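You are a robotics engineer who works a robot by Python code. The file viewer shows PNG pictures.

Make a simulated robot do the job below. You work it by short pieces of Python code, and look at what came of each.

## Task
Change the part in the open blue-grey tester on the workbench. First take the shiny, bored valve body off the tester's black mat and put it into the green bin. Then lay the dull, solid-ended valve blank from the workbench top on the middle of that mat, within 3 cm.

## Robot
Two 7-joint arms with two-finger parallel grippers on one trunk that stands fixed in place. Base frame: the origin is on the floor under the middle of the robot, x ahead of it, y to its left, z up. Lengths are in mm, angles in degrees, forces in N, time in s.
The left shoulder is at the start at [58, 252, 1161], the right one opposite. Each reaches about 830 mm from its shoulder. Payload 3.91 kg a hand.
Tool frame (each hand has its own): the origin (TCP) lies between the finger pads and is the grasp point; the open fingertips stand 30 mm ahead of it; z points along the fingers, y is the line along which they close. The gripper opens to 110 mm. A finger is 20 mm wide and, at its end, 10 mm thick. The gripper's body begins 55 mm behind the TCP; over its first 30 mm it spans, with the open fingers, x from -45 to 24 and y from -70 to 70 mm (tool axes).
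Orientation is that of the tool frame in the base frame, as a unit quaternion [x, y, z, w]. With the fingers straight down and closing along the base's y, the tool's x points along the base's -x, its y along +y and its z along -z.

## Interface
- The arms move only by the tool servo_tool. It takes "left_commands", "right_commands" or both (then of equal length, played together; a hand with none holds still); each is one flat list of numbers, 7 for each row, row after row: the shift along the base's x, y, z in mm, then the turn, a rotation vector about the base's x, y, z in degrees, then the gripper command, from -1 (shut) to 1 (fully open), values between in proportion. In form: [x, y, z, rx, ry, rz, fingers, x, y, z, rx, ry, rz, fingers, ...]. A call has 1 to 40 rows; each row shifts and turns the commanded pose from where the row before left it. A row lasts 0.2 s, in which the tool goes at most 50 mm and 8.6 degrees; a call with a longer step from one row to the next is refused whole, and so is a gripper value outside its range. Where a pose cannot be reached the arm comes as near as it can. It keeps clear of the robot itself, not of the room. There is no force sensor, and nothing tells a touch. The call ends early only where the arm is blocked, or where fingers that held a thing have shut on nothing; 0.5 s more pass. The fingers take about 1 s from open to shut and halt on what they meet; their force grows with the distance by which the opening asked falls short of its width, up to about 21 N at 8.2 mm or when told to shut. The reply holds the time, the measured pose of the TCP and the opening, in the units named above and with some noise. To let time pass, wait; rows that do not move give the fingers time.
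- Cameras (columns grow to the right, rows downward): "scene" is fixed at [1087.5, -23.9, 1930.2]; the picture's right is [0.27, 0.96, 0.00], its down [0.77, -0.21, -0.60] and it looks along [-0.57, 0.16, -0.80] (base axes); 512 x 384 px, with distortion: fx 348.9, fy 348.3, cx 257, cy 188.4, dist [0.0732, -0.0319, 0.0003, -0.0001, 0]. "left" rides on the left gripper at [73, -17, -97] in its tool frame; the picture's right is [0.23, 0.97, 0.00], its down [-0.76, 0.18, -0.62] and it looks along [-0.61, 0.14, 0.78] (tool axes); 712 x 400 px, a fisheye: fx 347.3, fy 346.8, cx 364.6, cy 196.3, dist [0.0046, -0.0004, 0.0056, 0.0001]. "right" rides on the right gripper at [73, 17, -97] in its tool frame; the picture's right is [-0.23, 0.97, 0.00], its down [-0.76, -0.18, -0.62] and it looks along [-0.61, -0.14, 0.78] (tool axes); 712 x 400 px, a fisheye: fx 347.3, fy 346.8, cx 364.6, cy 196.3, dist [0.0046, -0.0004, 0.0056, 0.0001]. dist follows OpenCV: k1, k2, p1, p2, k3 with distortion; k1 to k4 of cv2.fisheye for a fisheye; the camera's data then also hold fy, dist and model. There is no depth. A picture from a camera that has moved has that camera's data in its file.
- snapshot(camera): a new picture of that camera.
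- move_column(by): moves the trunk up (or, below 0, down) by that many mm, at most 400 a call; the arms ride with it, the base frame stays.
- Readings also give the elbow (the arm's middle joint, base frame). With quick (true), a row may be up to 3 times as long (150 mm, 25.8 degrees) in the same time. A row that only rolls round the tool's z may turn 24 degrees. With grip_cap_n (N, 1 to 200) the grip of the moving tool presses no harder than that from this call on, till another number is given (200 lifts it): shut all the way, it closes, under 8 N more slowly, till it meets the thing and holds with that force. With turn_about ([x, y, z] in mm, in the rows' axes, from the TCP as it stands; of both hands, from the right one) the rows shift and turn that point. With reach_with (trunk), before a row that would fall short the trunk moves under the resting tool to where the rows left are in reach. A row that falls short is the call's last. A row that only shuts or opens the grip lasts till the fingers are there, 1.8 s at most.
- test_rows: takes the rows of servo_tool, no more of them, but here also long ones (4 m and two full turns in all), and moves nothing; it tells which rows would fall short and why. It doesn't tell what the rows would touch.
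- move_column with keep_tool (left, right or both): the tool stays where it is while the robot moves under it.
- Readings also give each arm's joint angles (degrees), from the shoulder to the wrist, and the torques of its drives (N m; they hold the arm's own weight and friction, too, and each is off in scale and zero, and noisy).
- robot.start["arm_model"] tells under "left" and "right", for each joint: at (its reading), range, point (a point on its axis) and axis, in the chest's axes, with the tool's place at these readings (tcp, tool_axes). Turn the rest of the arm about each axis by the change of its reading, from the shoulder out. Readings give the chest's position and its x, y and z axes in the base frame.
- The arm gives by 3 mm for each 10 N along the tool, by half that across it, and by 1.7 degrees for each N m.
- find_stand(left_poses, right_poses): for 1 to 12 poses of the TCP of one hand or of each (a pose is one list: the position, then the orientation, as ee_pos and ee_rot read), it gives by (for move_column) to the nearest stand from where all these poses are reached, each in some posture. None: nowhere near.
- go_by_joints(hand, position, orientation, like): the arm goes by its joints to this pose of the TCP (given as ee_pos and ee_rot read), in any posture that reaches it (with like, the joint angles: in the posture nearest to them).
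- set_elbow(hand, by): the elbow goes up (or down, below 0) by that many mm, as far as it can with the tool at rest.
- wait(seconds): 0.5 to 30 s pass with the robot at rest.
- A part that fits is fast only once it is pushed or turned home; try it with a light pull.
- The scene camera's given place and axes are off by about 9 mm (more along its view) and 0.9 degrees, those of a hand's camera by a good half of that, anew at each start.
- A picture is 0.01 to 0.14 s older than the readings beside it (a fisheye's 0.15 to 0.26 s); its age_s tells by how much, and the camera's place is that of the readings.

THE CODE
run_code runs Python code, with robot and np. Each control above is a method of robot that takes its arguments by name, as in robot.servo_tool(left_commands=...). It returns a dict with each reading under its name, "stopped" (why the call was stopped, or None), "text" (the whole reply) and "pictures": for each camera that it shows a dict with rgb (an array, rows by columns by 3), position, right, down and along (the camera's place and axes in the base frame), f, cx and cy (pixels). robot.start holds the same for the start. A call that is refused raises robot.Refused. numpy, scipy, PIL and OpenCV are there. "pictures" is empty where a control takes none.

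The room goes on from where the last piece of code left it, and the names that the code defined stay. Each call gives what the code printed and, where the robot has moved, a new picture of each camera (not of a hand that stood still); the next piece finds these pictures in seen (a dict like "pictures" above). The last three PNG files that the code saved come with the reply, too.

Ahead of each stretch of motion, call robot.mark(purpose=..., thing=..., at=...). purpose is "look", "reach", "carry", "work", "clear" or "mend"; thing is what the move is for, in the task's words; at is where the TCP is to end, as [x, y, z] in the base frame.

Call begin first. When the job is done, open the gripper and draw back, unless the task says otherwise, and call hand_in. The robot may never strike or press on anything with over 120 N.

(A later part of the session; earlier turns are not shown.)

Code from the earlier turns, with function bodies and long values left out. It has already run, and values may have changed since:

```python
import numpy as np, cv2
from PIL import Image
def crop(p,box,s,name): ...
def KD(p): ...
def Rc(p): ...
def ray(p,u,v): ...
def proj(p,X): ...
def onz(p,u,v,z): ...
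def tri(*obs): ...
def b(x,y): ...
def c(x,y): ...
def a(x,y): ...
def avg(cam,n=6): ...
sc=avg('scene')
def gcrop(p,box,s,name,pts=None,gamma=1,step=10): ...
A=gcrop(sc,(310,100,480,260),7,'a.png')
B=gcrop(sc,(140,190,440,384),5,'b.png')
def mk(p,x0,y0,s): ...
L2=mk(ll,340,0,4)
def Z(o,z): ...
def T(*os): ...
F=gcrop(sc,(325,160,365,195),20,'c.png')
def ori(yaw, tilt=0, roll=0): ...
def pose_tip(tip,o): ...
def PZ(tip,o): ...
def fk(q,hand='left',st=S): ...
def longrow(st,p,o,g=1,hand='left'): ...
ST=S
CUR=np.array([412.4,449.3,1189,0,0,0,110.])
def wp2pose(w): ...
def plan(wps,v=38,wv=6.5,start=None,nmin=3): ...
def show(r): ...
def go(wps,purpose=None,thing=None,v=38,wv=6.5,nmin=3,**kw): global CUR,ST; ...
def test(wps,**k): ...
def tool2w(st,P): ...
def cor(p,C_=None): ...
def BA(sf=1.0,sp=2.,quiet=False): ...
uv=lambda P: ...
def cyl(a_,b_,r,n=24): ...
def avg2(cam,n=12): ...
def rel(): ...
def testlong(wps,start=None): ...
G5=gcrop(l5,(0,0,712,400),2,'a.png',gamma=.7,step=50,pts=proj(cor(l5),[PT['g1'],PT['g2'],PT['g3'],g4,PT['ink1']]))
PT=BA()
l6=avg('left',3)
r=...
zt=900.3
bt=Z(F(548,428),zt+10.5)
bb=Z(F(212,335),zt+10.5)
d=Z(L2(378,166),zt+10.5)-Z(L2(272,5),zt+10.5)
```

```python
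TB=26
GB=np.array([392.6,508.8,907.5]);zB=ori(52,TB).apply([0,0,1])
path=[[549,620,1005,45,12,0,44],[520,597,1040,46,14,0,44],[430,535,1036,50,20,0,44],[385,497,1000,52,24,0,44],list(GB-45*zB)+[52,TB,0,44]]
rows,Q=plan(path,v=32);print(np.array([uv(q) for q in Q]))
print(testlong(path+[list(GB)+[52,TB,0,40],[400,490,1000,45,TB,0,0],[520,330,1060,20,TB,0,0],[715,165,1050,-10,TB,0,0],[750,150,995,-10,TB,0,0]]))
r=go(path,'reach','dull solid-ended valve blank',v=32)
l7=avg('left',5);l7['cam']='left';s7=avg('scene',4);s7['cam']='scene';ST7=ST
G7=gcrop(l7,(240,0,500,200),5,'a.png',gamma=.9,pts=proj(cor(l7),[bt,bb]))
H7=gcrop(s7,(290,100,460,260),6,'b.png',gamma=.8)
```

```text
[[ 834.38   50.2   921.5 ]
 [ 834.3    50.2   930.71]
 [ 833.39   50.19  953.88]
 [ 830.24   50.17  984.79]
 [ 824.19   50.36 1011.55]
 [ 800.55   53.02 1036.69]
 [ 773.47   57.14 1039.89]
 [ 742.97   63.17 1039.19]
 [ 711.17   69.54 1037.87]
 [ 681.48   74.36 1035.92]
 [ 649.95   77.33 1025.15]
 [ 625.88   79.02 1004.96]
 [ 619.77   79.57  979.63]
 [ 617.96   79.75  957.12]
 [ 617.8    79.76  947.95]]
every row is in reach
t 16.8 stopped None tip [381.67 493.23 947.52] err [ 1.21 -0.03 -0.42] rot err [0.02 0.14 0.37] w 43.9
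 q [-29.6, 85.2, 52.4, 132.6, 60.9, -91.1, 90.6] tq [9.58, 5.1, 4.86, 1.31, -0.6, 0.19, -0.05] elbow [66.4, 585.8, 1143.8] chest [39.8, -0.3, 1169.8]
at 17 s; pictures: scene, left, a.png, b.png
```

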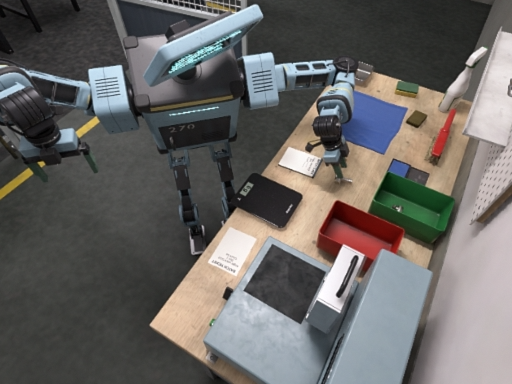

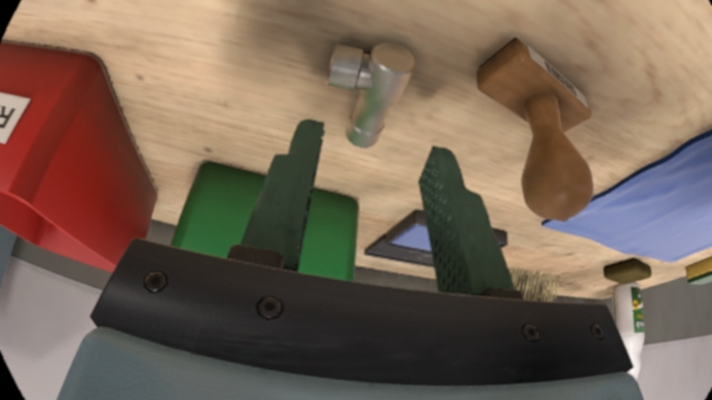

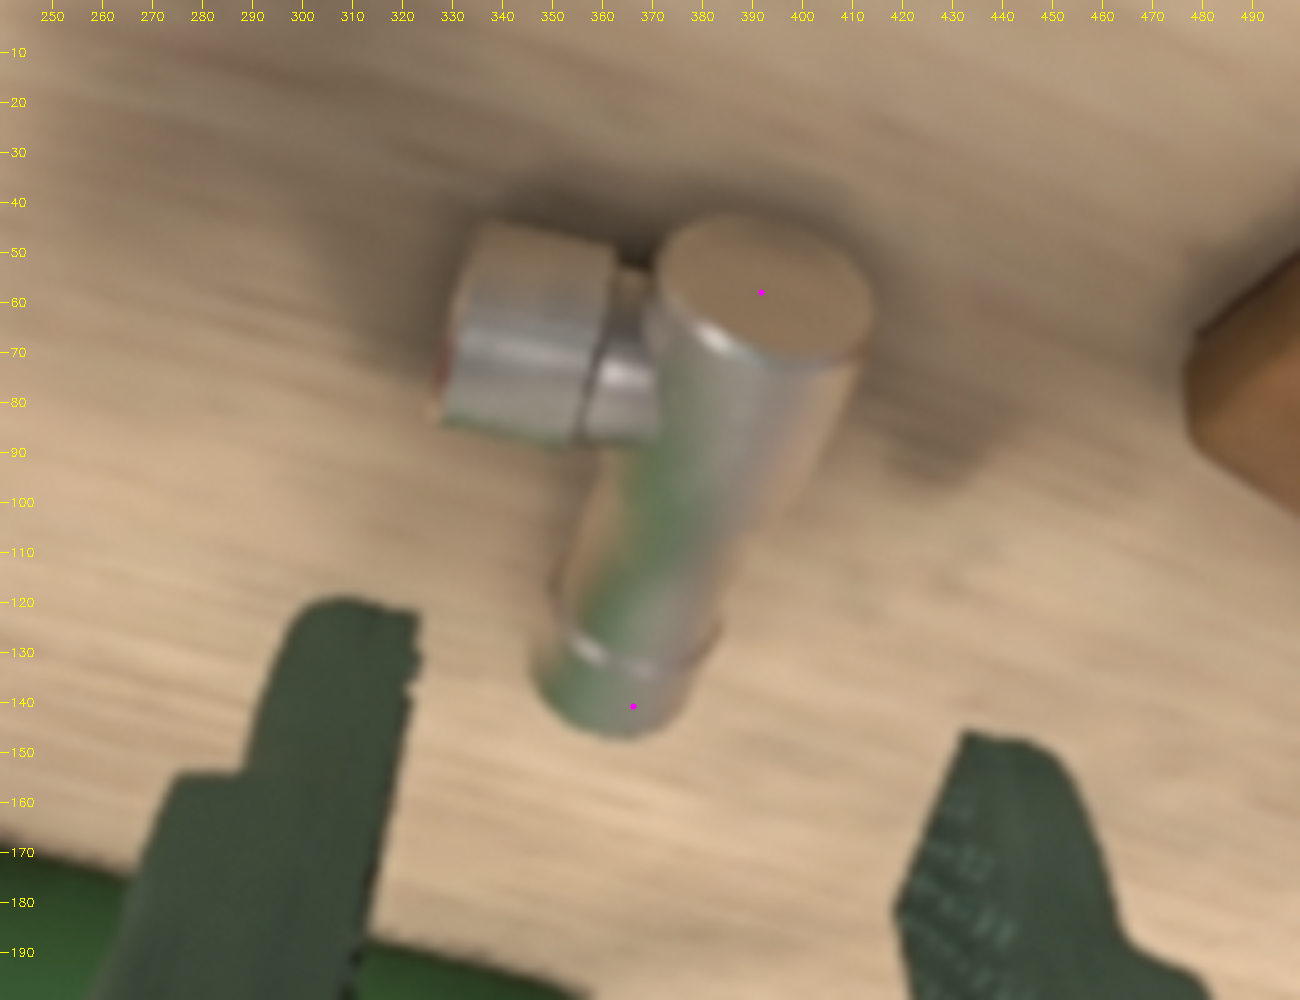

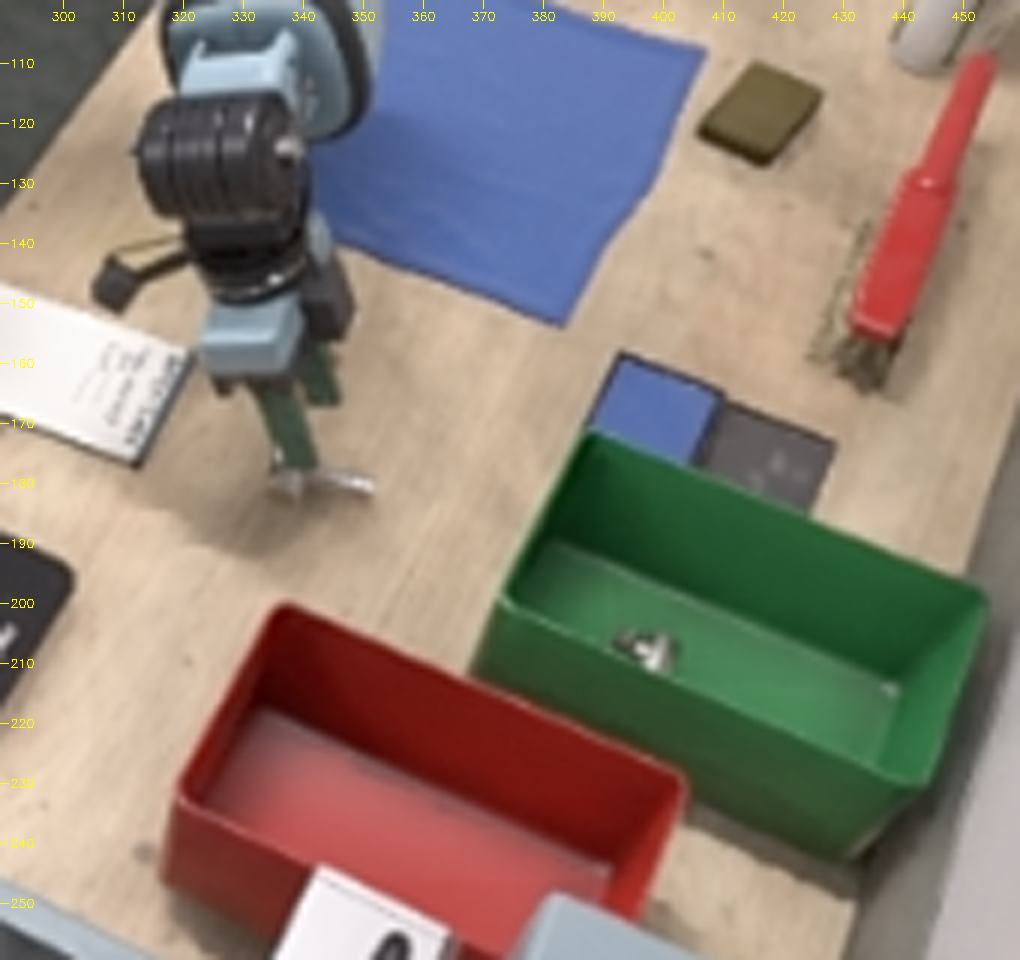

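```python
zc=910.8
bk=Z(G7(765,292),zc);tp=Z(G7(612,680),zc);col=Z(G7(636,615),zc);b1=Z(G7(462,322),zc);b2=Z(G7(597,347),zc)
print(bk,tp,col,b1,b2,T(G7(765,292),F(212,335)),T(G7(612,680),F(545,428)))
d=tp-bk;print('heading',np.degrees(np.arctan2(d[1],d[0])),np.linalg.norm(d));d2=b2-b1;print(np.degrees(np.arctan2(d2[1],d2[0]))-90)
d/=np.linalg.norm(d);print('branch at',(b2-bk)@d,'collar at',(col-bk)@d,'dia',np.linalg.norm(Z(G7(656,270),zc)-Z(G7(875,312),zc)))
kn=T((l7,557,186),A(226,372));print('knob',kn,'r',34/347*np.linalg.norm(kn[0]-l7['position']))
hd=np.degrees(np.arctan2(d[1],d[0]))
GB=bk+d*39.5;GB[2]=906.8;o=ori(hd,TB)
print(GB,'knob in tool',o.inv().apply(kn[0]-pose_tip(GB,o)),'branch in tool',o.inv().apply(b2-pose_tip(GB,o)))
gcrop(l7,(240,0,500,200),5,'a.png',gamma=.9,pts=proj(cor(l7),np.r_[cyl(bk,tp,9.5),cyl(b1,b2,10.5)]))
```

```text
[369.1 475.9 910.8] [406.8 523.3 910.8] [399.1 513.4 910.8] [395.8 469.8 910.8] [385.7 476.9 910.8] (array([369.2, 476. , 910.6]), [0.1, 0.1]) (array([407.3, 526.5, 910.2]), [1.7, 1.7])
heading 51.502711571684 60.56442850386683
54.89392066973559
branch at 11.115765749478108 collar at 48.02323858821356 dia 19.13765920900464
knob (array([307.2, 518. , 961.7]), [3.4, 3.4]) r 14.535905769386082
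[393.69 506.81 906.8 ] knob in tool [ 16.45  74.65 -39.11] branch in tool [ 23.76 -12.37  13.96]
at 17 s; pictures: a.png
```

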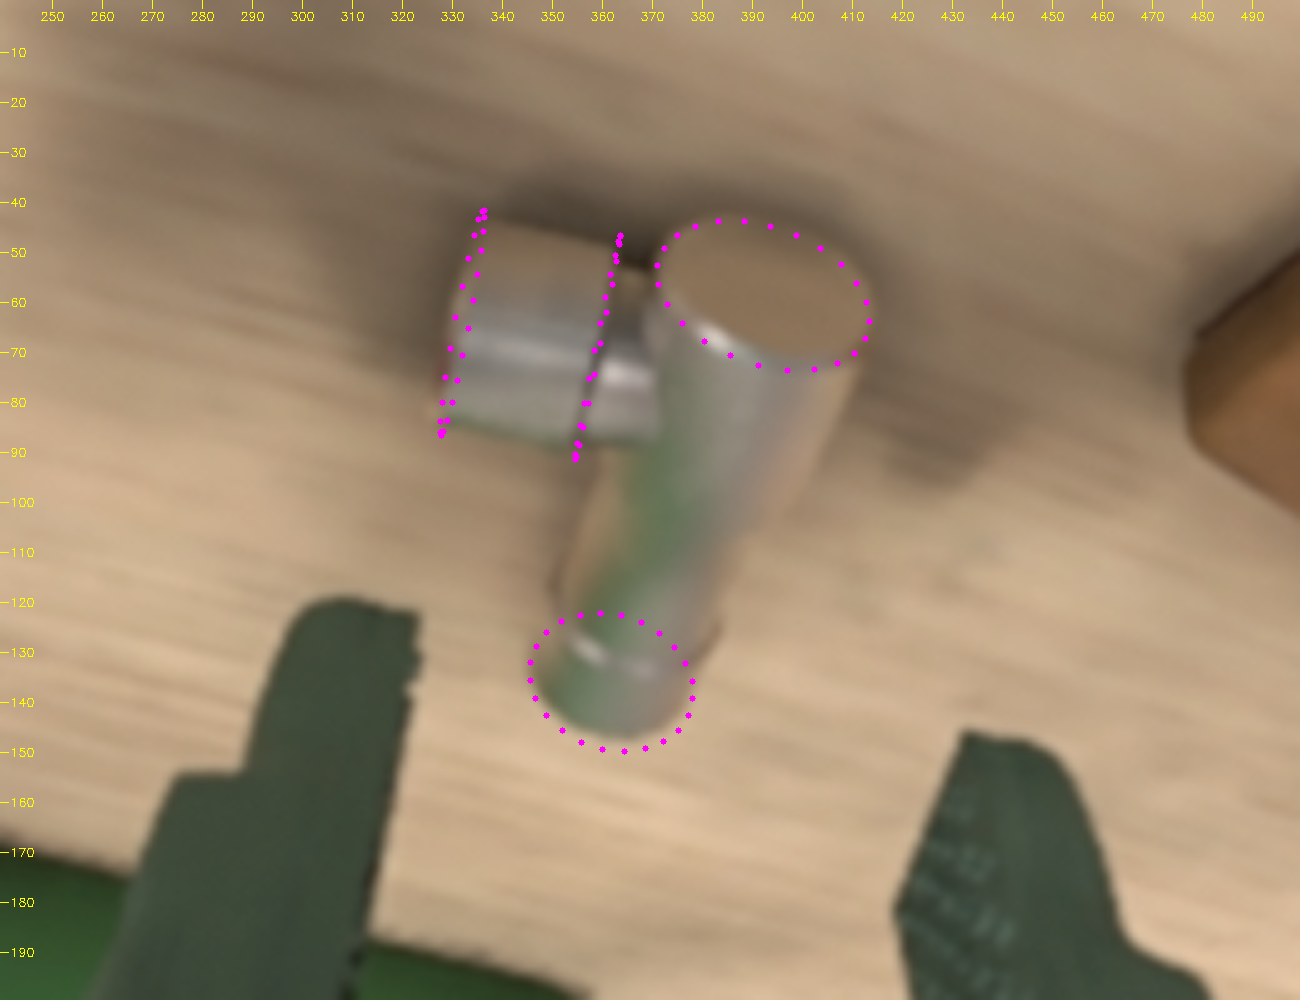

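```python
GB=np.array([392.6,506.3,906.6])
wp=[list(GB)+[52,TB,0,38]]
print(testlong(wp+[[400,490,1000,45,TB,0,0],[520,330,1060,20,TB,0,0],[715,165,1050,-10,TB,0,0],[750,150,995,-10,TB,0,0]]))
r=go(wp,'reach','dull solid-ended valve blank',v=15)
l8=avg('left',5);l8['cam']='left';s8=avg('scene',4);s8['cam']='scene';ST8=ST
G8=gcrop(l8,(240,40,500,240),5,'a.png',gamma=.9,pts=proj(cor(l8),np.r_[cyl(bk,tp,9.5)]))
H8=gcrop(s8,(290,120,380,210),10,'b.png',gamma=.8)
```

```text
every row is in reach
t 18.4 stopped None tip [394.69 507.55 907.31] err [2.09 1.25 0.71] rot err [0.07 0.29 0.4 ] w 39.0
 q [-32.6, 86.9, 46.9, 128.0, 56.4, -83.2, 91.3] tq [9.66, 4.98, 4.84, 1.78, -0.77, 0.18, 0.02] elbow [69.6, 588.2, 1144.6] chest [39.7, -0.3, 1169.8]
at 18 s; pictures: scene, left, a.png, b.png
```

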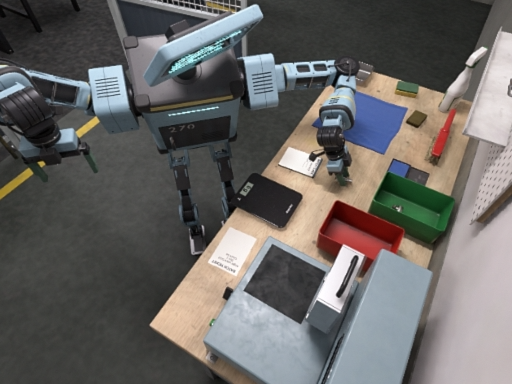

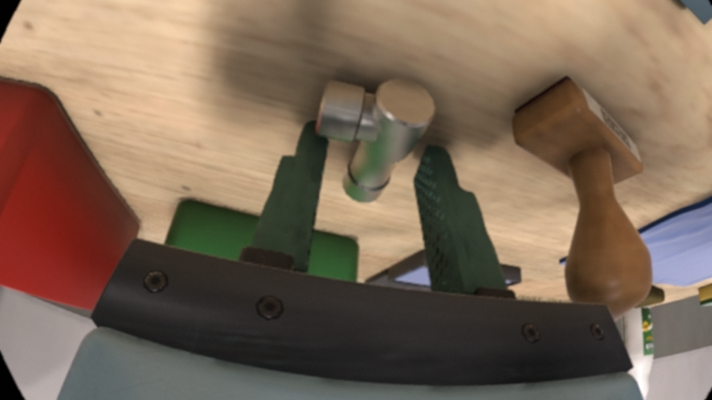

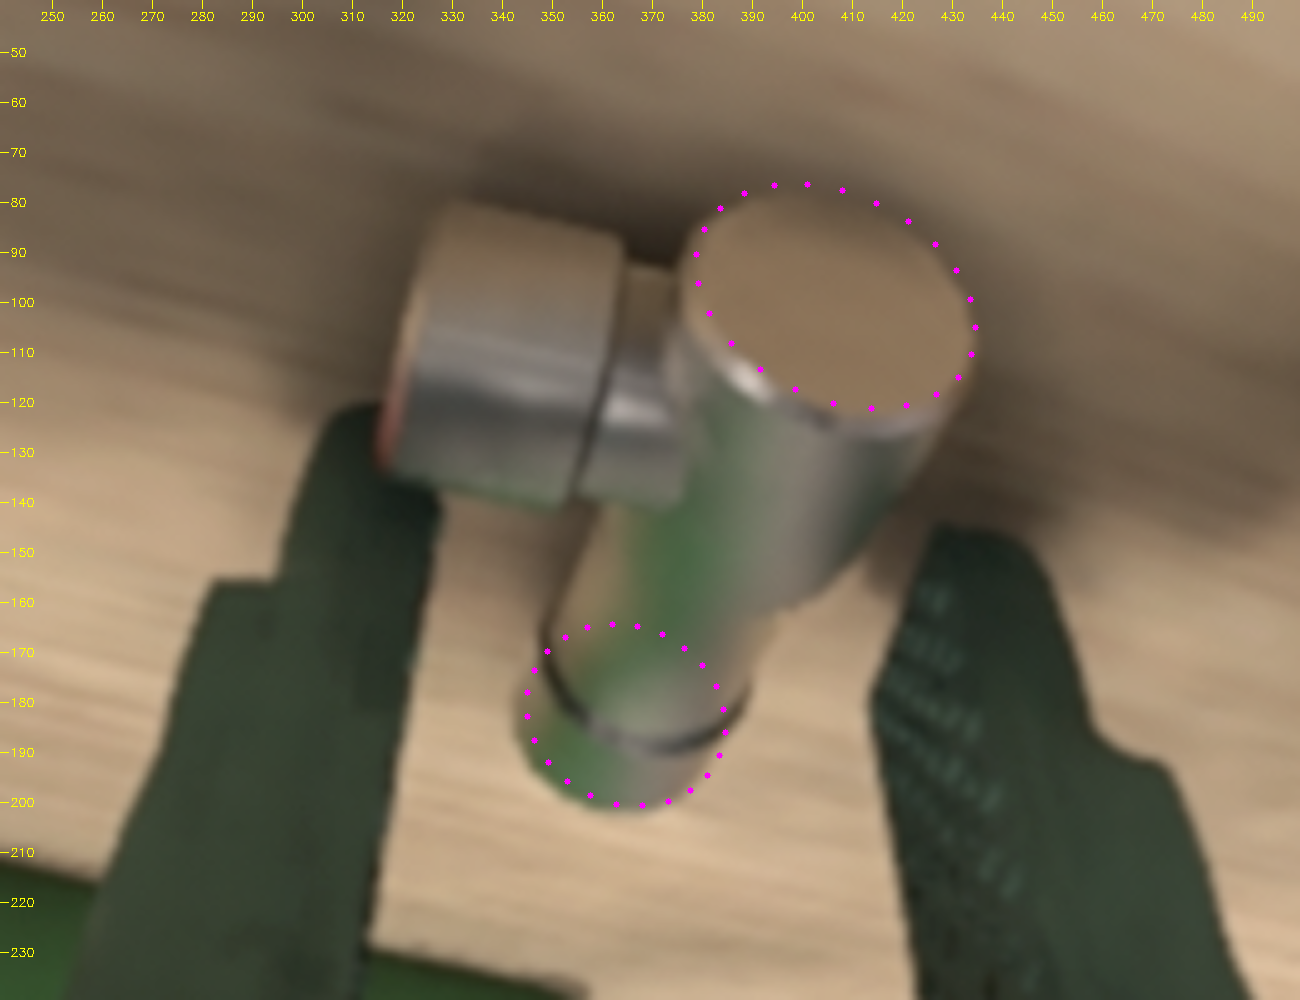

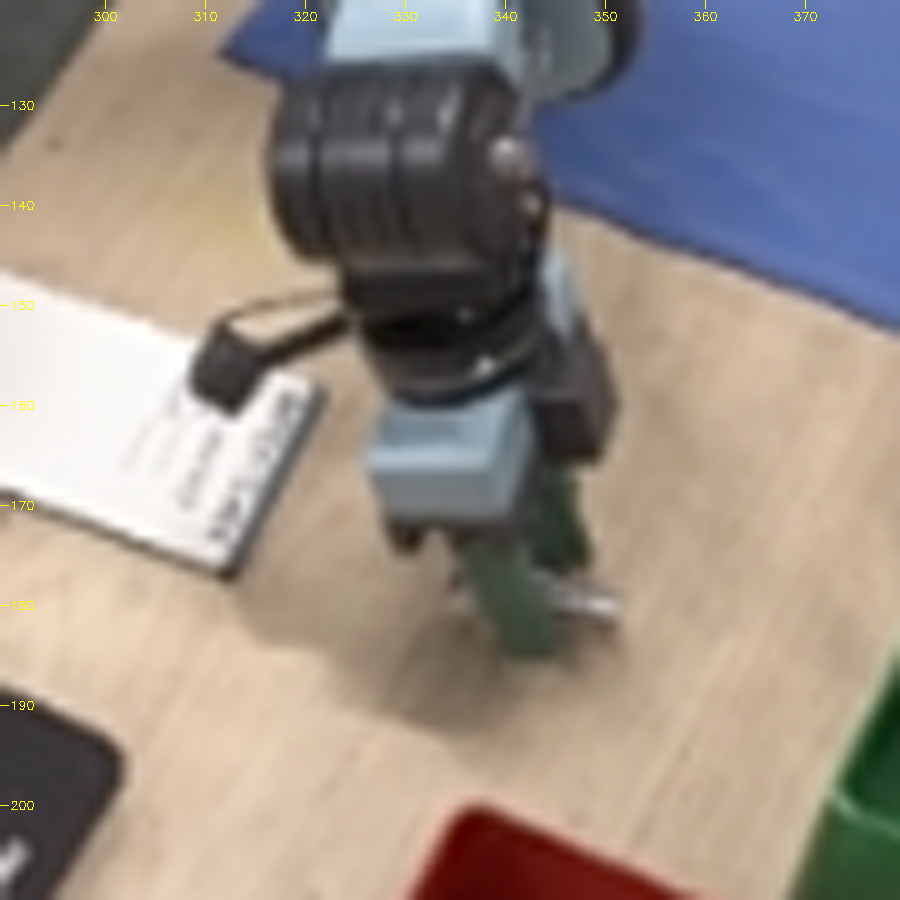

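```python
r=robot.servo_tool(left_commands=[0,0,0,0,0,0,-1]);CUR[6]=0;show(r)
MC=np.mean([PT[k] for k in('mFL','mFR','mBR','mBL')],0);print(MC)
YP=0
PL=MC+[11-1.5,6-.5,0];PL[2]=987.3+(906.6-900.3)+.7;print(PL)
lift=[[402,490,990,48,TB,0,0]]
carry=[[465,385,1048,30,TB,0,0],[620,230,1058,10,TB,0,0],[PL[0]-6,PL[1]+3,1030,YP,TB,0,0]]
test(lift+carry+[list(PL)+[YP,TB,0,0]],v=28)
test(lift+carry,v=28)
l9=avg('left',5);l9['cam']='left'
G9=gcrop(l9,(240,40,500,240),4,'a.png',gamma=.9)
```

```text
t 19.2 stopped None tip [394.57 507.48 907.28] err [1.97 1.18 0.68] rot err [-0.07  0.34  0.39] w 19.5
 q [-32.5, 86.8, 47.0, 128.0, 56.4, -83.2, 91.3] tq [10.36, 5.01, 4.78, 1.69, -0.77, 0.31, 0.05] elbow [71.2, 584.3, 1146.3] chest [39.7, -0.3, 1169.8]
[747.63 151.05 987.26]
[757.13 156.55 994.3 ]
25 every row is in reach
23 every row is in reach
at 19 s; pictures: scene, left, a.png
```

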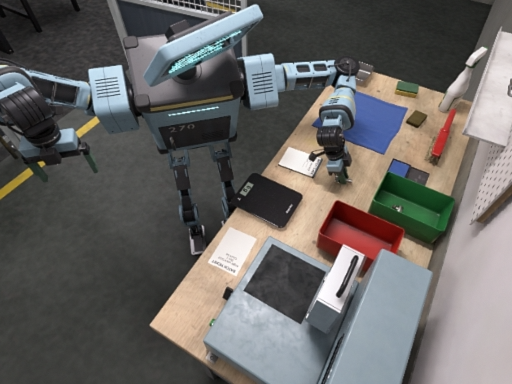

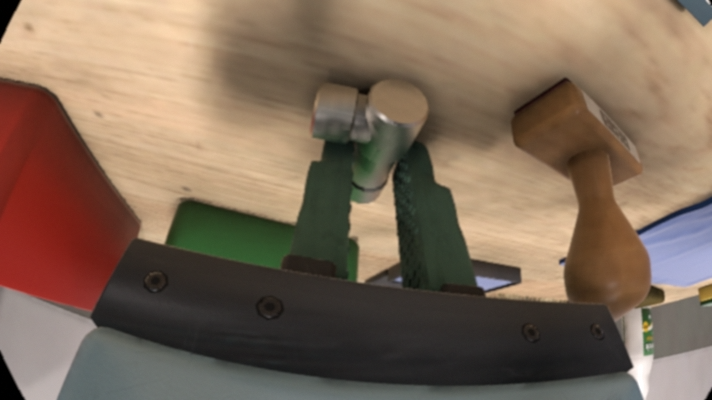

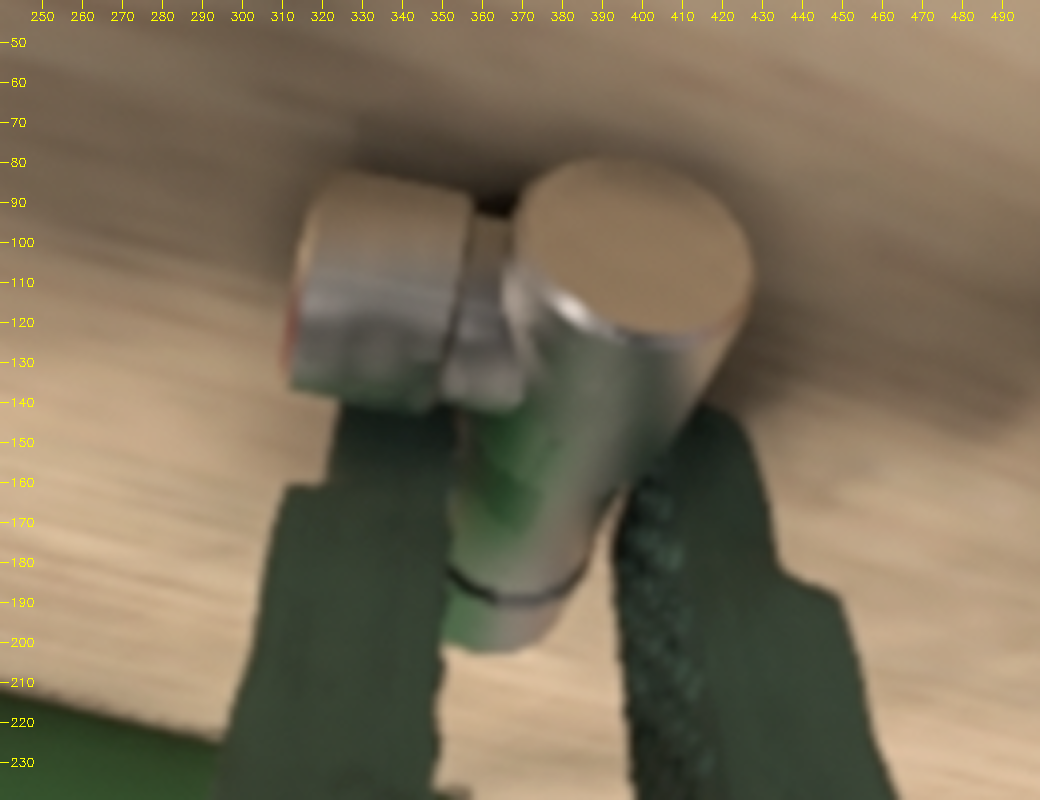

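```python
l0w=[[397,500,948,51,TB,0,0]]
ra,Qa=plan(l0w,v=18);rb,Qb=plan([[408,482,998,46,TB,0,0]]+carry+[list(PL)+[YP,TB,0,0]],v=28,start=Qa[-1])
tt=robot.test_rows(left_commands=ra+rb)['text'];print(tt)
if tt.startswith('every'):
    r=go(l0w,'carry','dull solid-ended valve blank',v=18)
    l10=avg('left',5);l10['cam']='left'
    G10=gcrop(l10,(240,40,500,240),4,'a.png',gamma=.9)
    test([[408,482,998,46,TB,0,0]]+carry+[list(PL)+[YP,TB,0,0]],v=28)
```

```text
every row is in reach
t 20.6 stopped None tip [398.36 501.33 948.54] err [1.36 1.33 0.54] rot err [ 0.01 -0.01  0.08] w 18.9
 q [-27.9, 86.8, 50.6, 129.1, 61.3, -88.9, 88.0] tq [11.09, 6.09, 5.17, 1.4, -0.96, 0.31, 0.04] elbow [72.1, 586.9, 1149.8] chest [39.8, -0.2, 1169.8]
23 every row is in reach
at 21 s; pictures: scene, left, a.png
```

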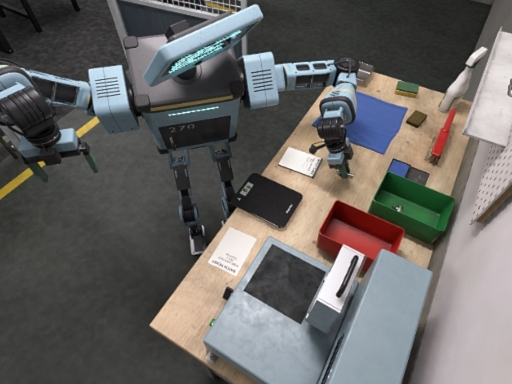

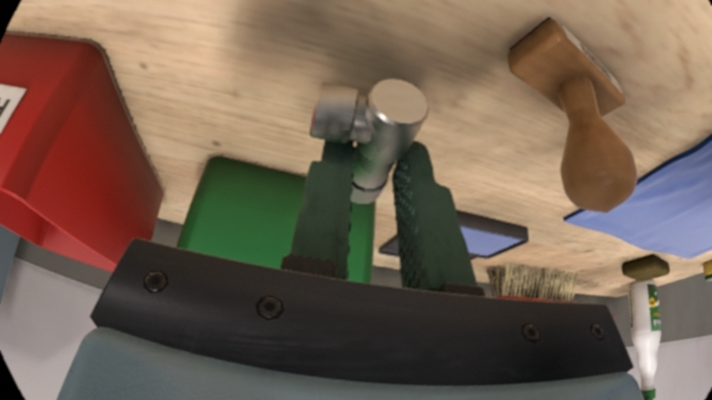

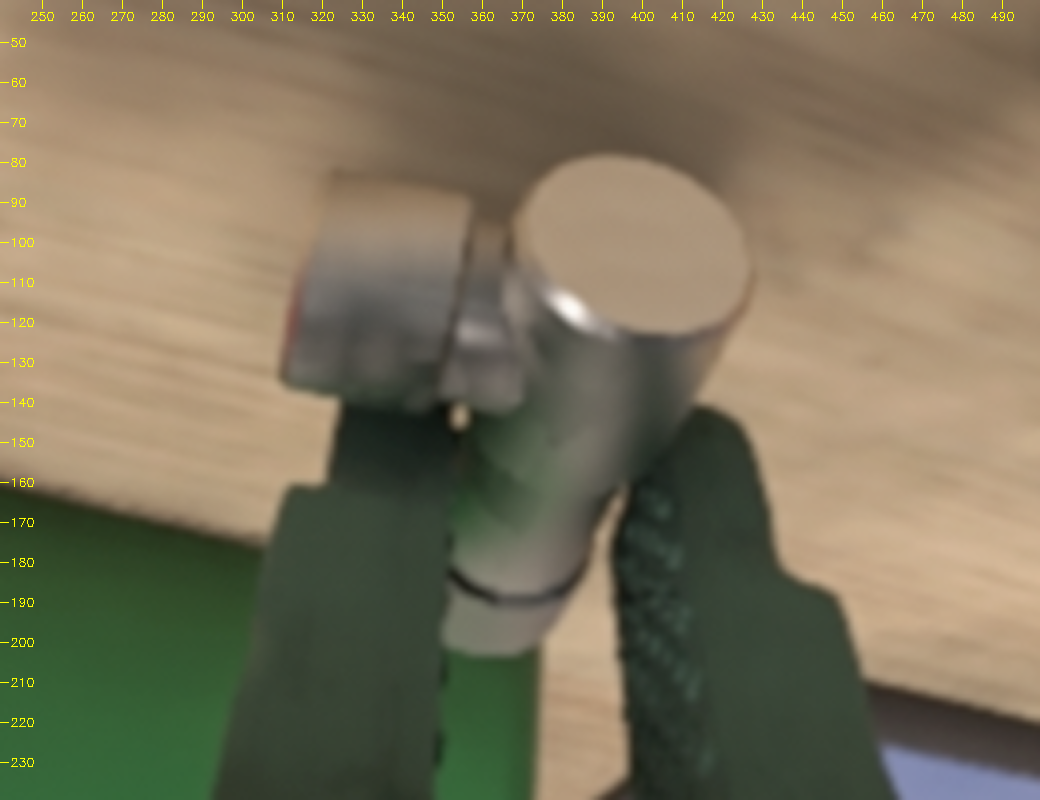

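```python
cw=[[408,482,998,46,TB,0,0],[465,385,1050,30,TB,0,0],[620,230,1060,10,TB,0,0],[735,165,1045,2,TB,0,0],[PL[0],PL[1],1018,YP,TB,0,0]]
ra,Qa=plan(cw,v=28);rb,Qb=plan([list(PL)+[YP,TB,0,0]],v=12,start=Qa[-1])
tt=robot.test_rows(left_commands=ra+rb)['text'];print(tt)
if tt.startswith('every'):
    r=go(cw,'carry','dull solid-ended valve blank',v=28)
    l11=avg('left',5);l11['cam']='left';s11=avg('scene',4);s11['cam']='scene';ST11=ST
    G11=gcrop(l11,(240,40,500,240),4,'a.png',gamma=.8)
    H11=gcrop(s11,(230,200,370,335),7,'b.png',gamma=.8,pts=proj(cor(s11),[MC]))
```

```text
every row is in reach
t 27.5 stopped None tip [ 758.91  157.22 1017.31] err [ 1.78  0.67 -0.69] rot err [0.22 0.1  0.05] w 18.9
 q [111.2, 10.8, -66.8, 44.8, 58.0, -81.1, 30.6] tq [33.11, -0.59, 3.5, 4.69, -0.57, 0.88, 0.04] elbow [389.3, 288.3, 1153.3] chest [40.0, -0.4, 1169.6]
at 28 s; pictures: scene, left, a.png, b.png
```

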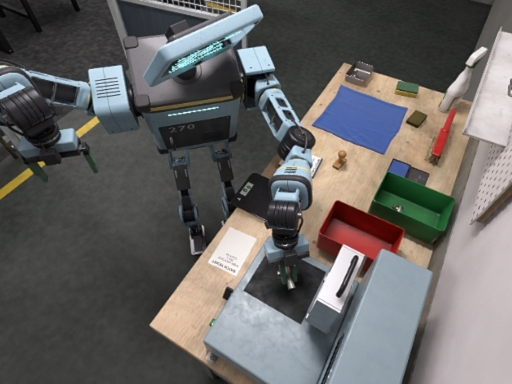

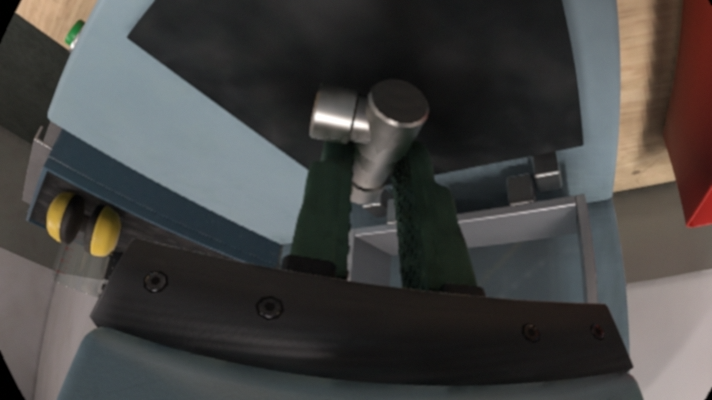

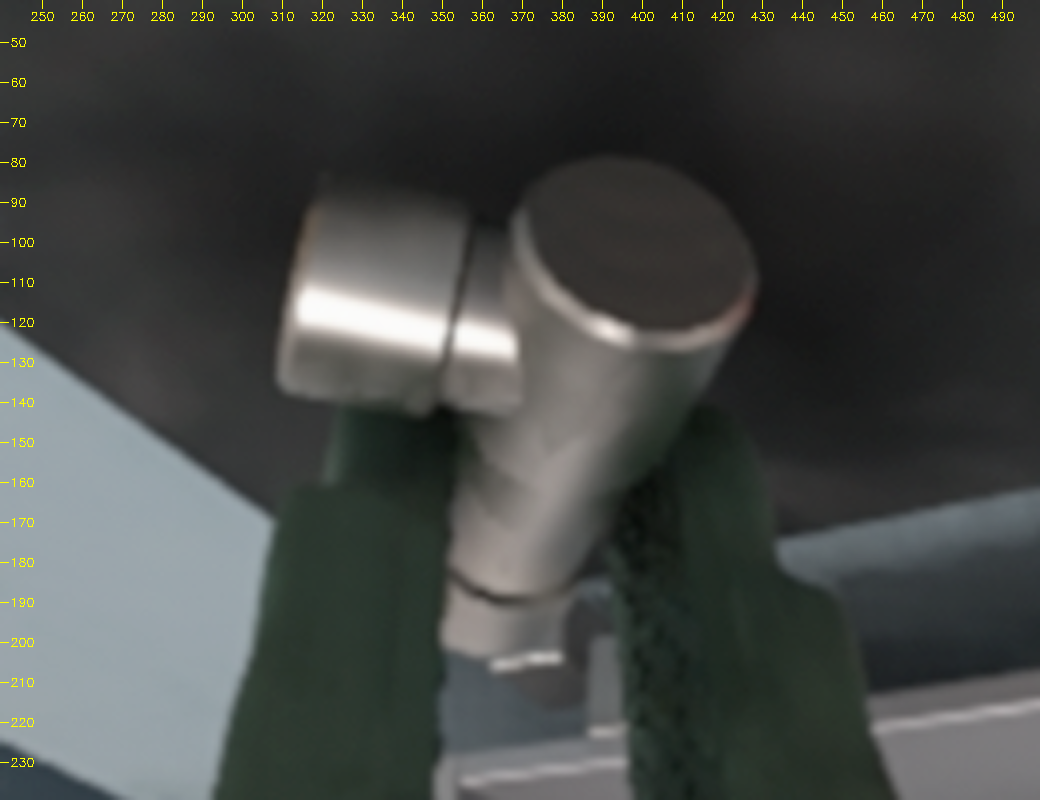

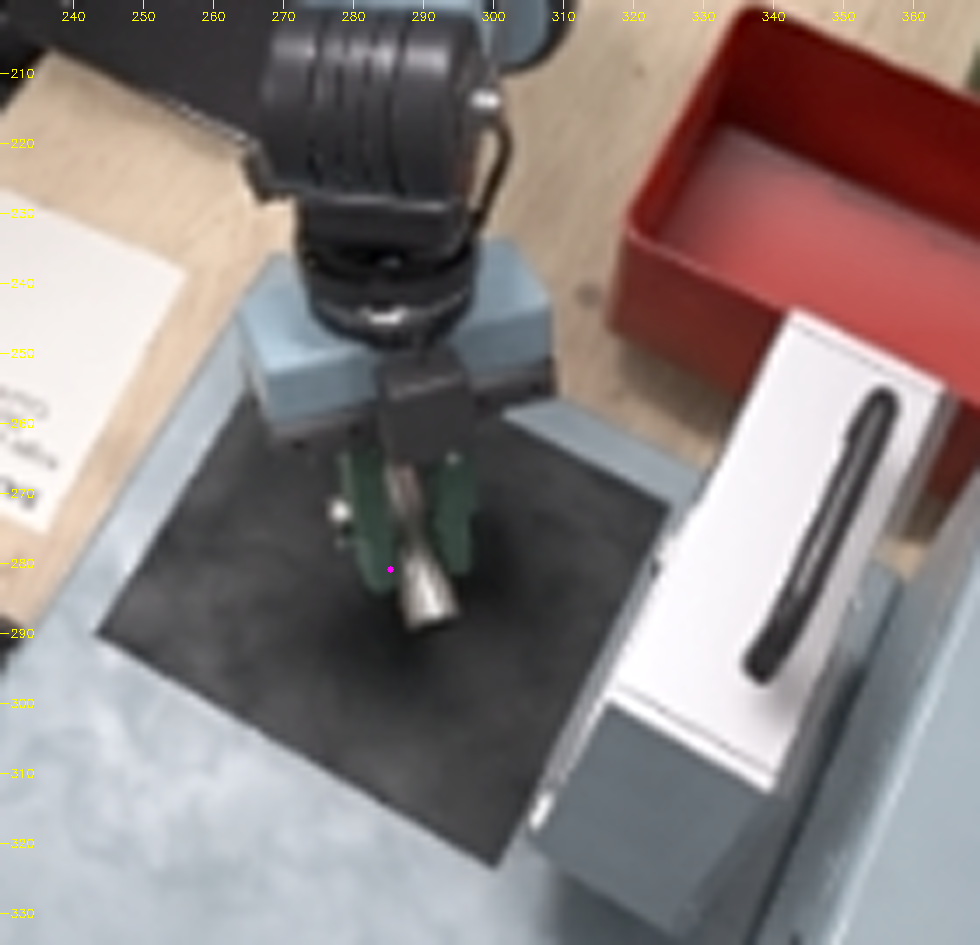

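```python
print(T((l11,583,145),B(931,409)),T((l11,127,38),B(517,502)))
r=go([[PL[0],PL[1],993.8,YP,TB,0,0]],'carry','dull solid-ended valve blank',v=12)
if not r['stopped']:
    l12=avg('left',3)
    robot.mark(purpose='clear',thing='dull solid-ended valve blank',at=[float(x) for x in wp2pose(CUR)[0]])
    r=robot.servo_tool(left_commands=[0,0,0,0,0,0,46/55-1]);CUR[6]=46;show(r)
    l13=avg('left',3)
    gcrop(l12,(240,40,500,240),3,'a.png',gamma=.8);gcrop(l13,(240,40,500,240),3,'b.png',gamma=.8)
    test([[PL[0]-14,PL[1],1040,0,TB,0,46],[610,235,1150,0,20,0,110]])
```

```text
(array([750.3, 274. , 985.9]), [1.5, 1.5]) (array([743.9,  27.8, 988. ]), [1.1, 1.1])
t 28.8 stopped None tip [758.71 157.67 994.41] err [1.58 1.13 0.61] rot err [0.09 0.1  0.14] w 18.9
 q [109.0, 11.3, -66.9, 45.8, 57.0, -79.5, 31.3] tq [29.73, -1.0, 3.26, 3.13, -0.35, 0.5, -0.04] elbow [386.9, 287.4, 1140.3] chest [39.5, -0.4, 1169.7]
t 29.6 stopped None tip [759.29 156.69 994.41] err [2.17 0.14 0.61] rot err [0.06 0.12 0.25] w 46.2
 q [108.9, 11.3, -66.9, 45.9, 57.0, -79.4, 31.3] tq [31.21, -0.38, 3.27, 4.33, -0.45, 0.76, 0.02] elbow [385.9, 290.5, 1138.0] chest [39.8, -0.3, 1169.6]
9 every row is in reach
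at 30 s; pictures: scene, left, a.png, b.png
```

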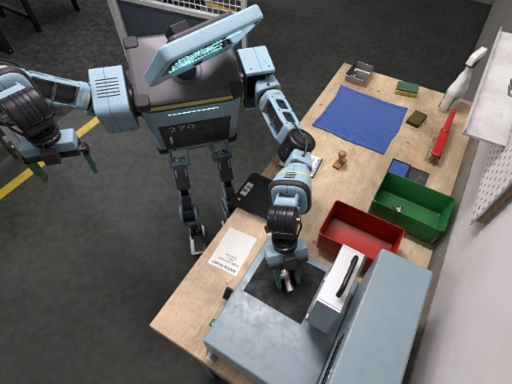

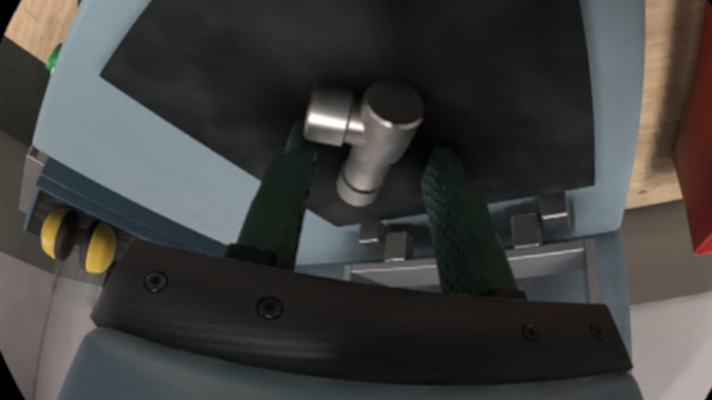

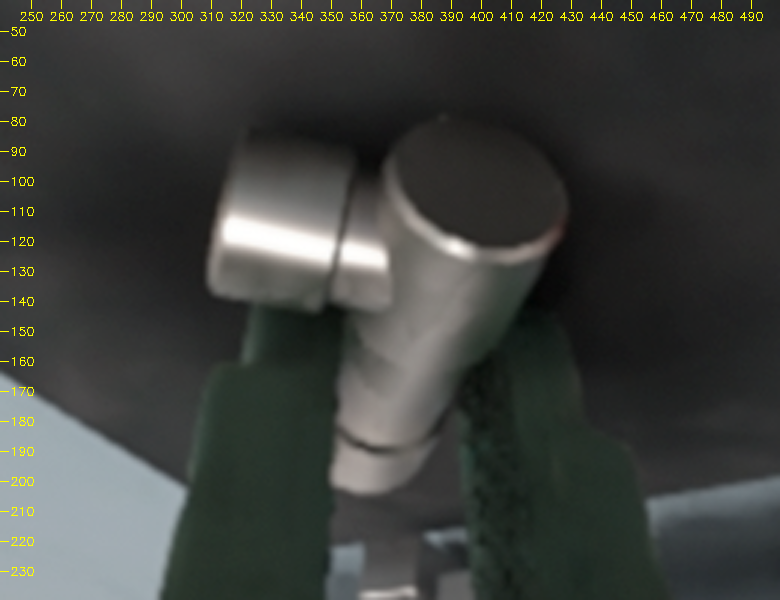

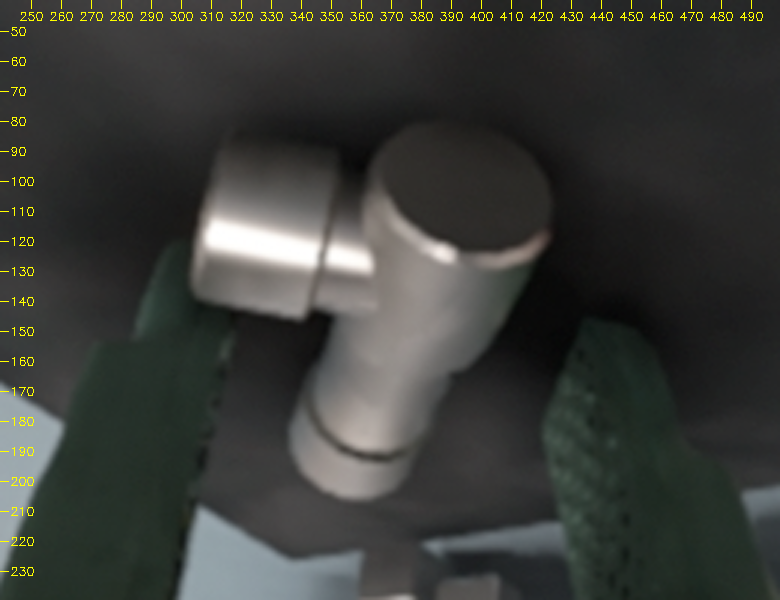

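```python
r=go([[PL[0]-5,PL[1],1040,0,TB,0,60],[570,240,1160,0,22,0,110]],'clear','dull solid-ended valve blank',v=34)
sf=avg('scene',6);sf['cam']='scene';rf=avg('right',4);rf['cam']='right';lf=avg('left',4);lf['cam']='left'
th=np.linspace(0,2*np.pi,24,endpoint=False);ring=np.r_[[MC+[0,0,10]],MC+np.c_[30*np.cos(th),30*np.sin(th),10+0*th]]
HF=gcrop(sf,(230,220,370,335),7,'a.png',gamma=.8,pts=proj(cor(sf),ring))
df=np.clip(np.abs(sf['rgb'].astype(int)-sc['rgb'].astype(int))*3,0,255).astype(np.uint8)
Image.fromarray(np.vstack([sf['rgb'],df])).resize((1024,1536),Image.BICUBIC).save('b.png')
```

```text
t 32.4 stopped None tip [ 570.46  241.27 1160.94] err [0.46 1.27 0.94] rot err [ 0.09 -0.26  0.13] w 108.4
 q [124.7, 41.9, -69.1, 95.3, 82.1, -103.7, 50.8] tq [23.43, -2.03, 4.78, -0.86, -0.37, 0.44, -0.04] elbow [315.6, 452.3, 1217.9] chest [39.4, -0.2, 1170.6]
at 32 s; pictures: scene, left, a.png, b.png
```

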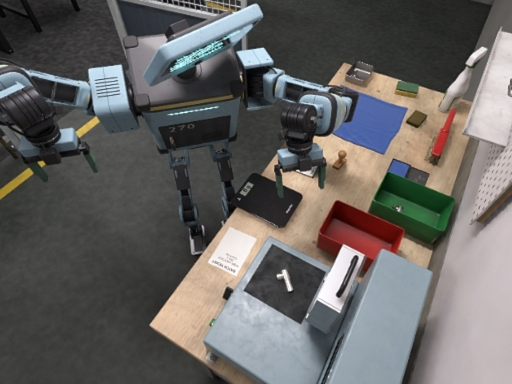

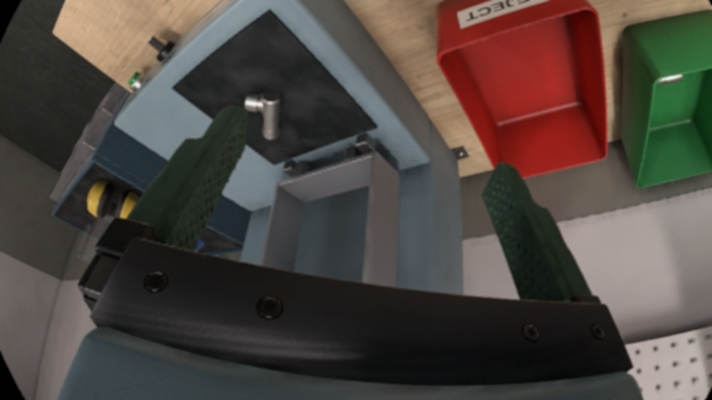

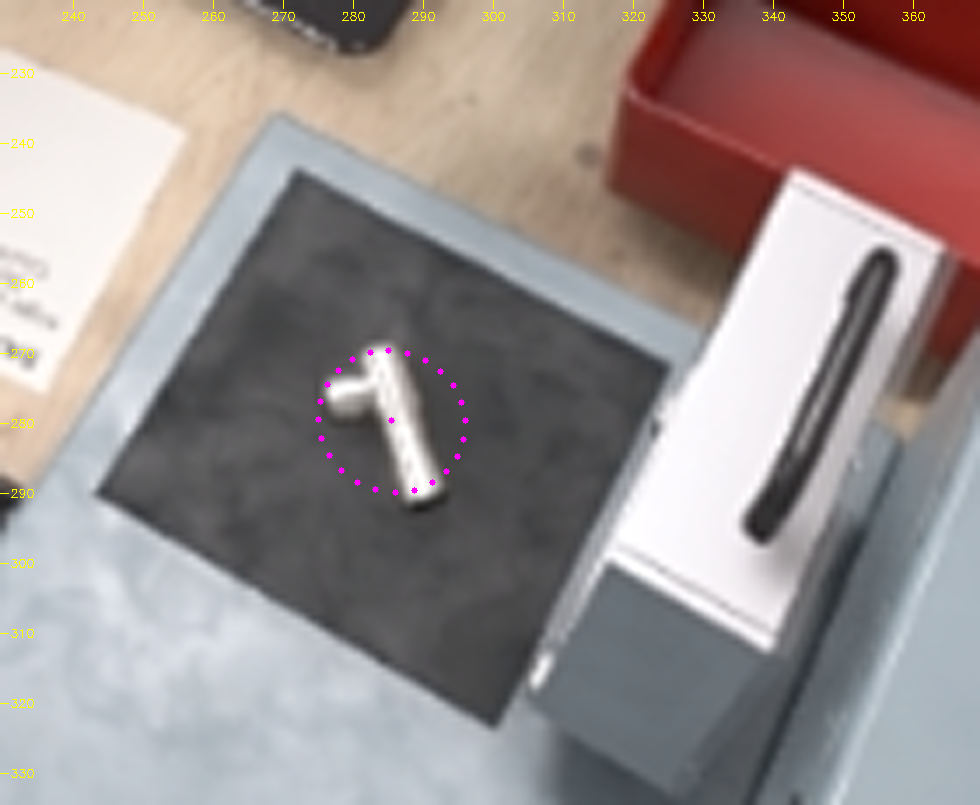

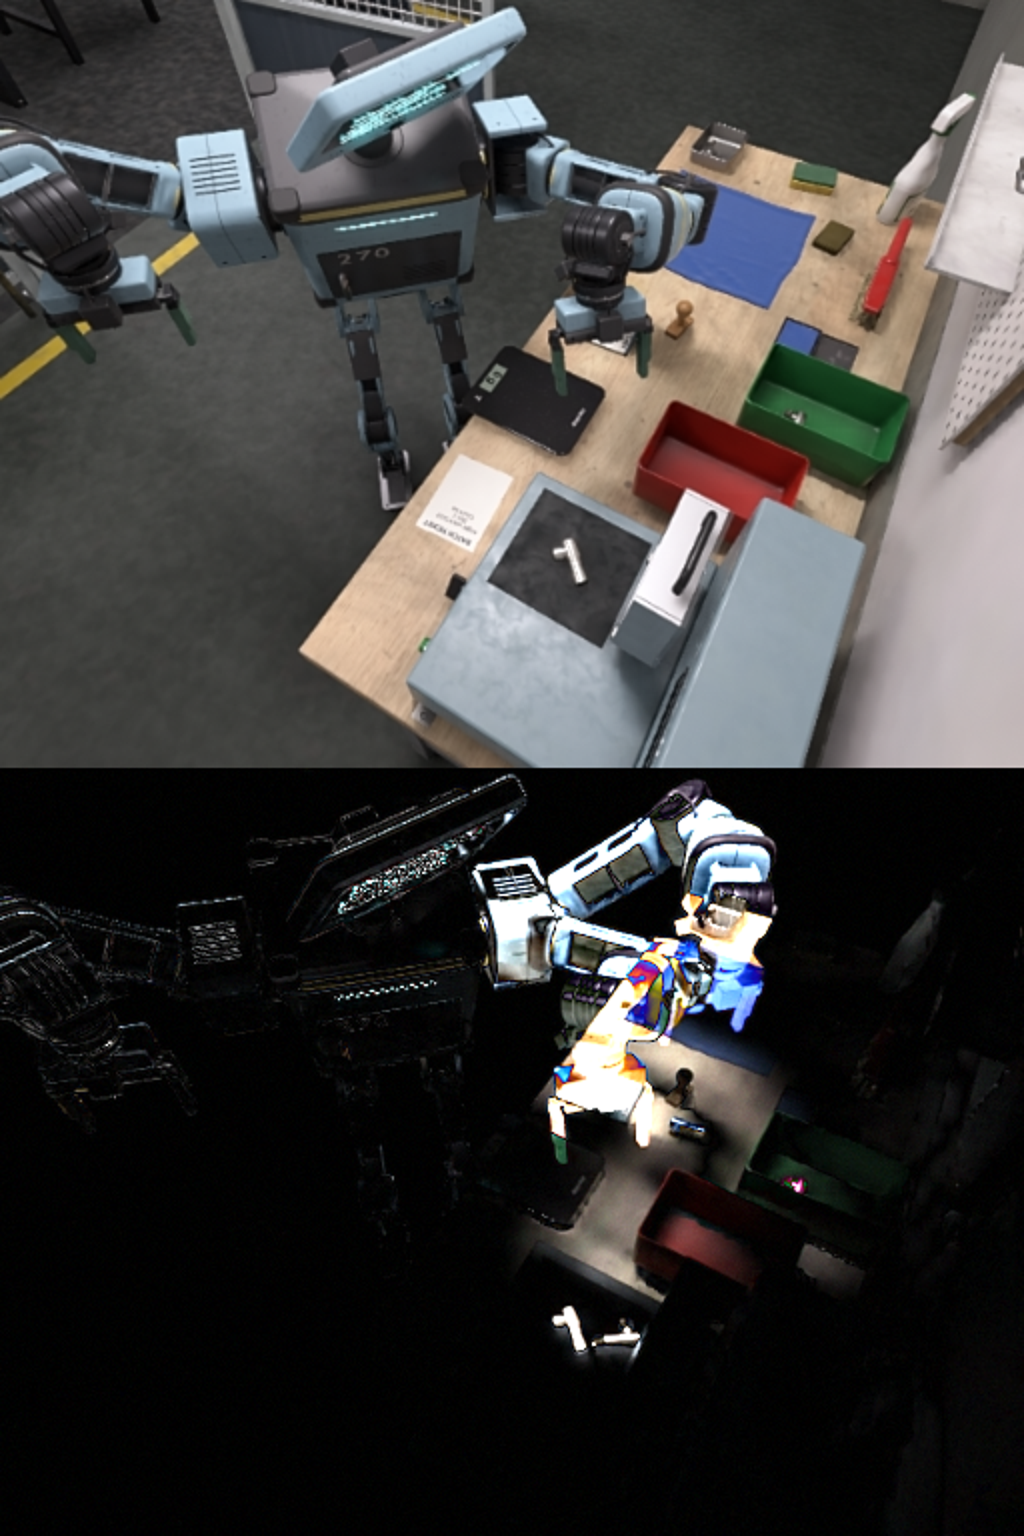

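Request:
hand_in()

```text
Handed in.
```

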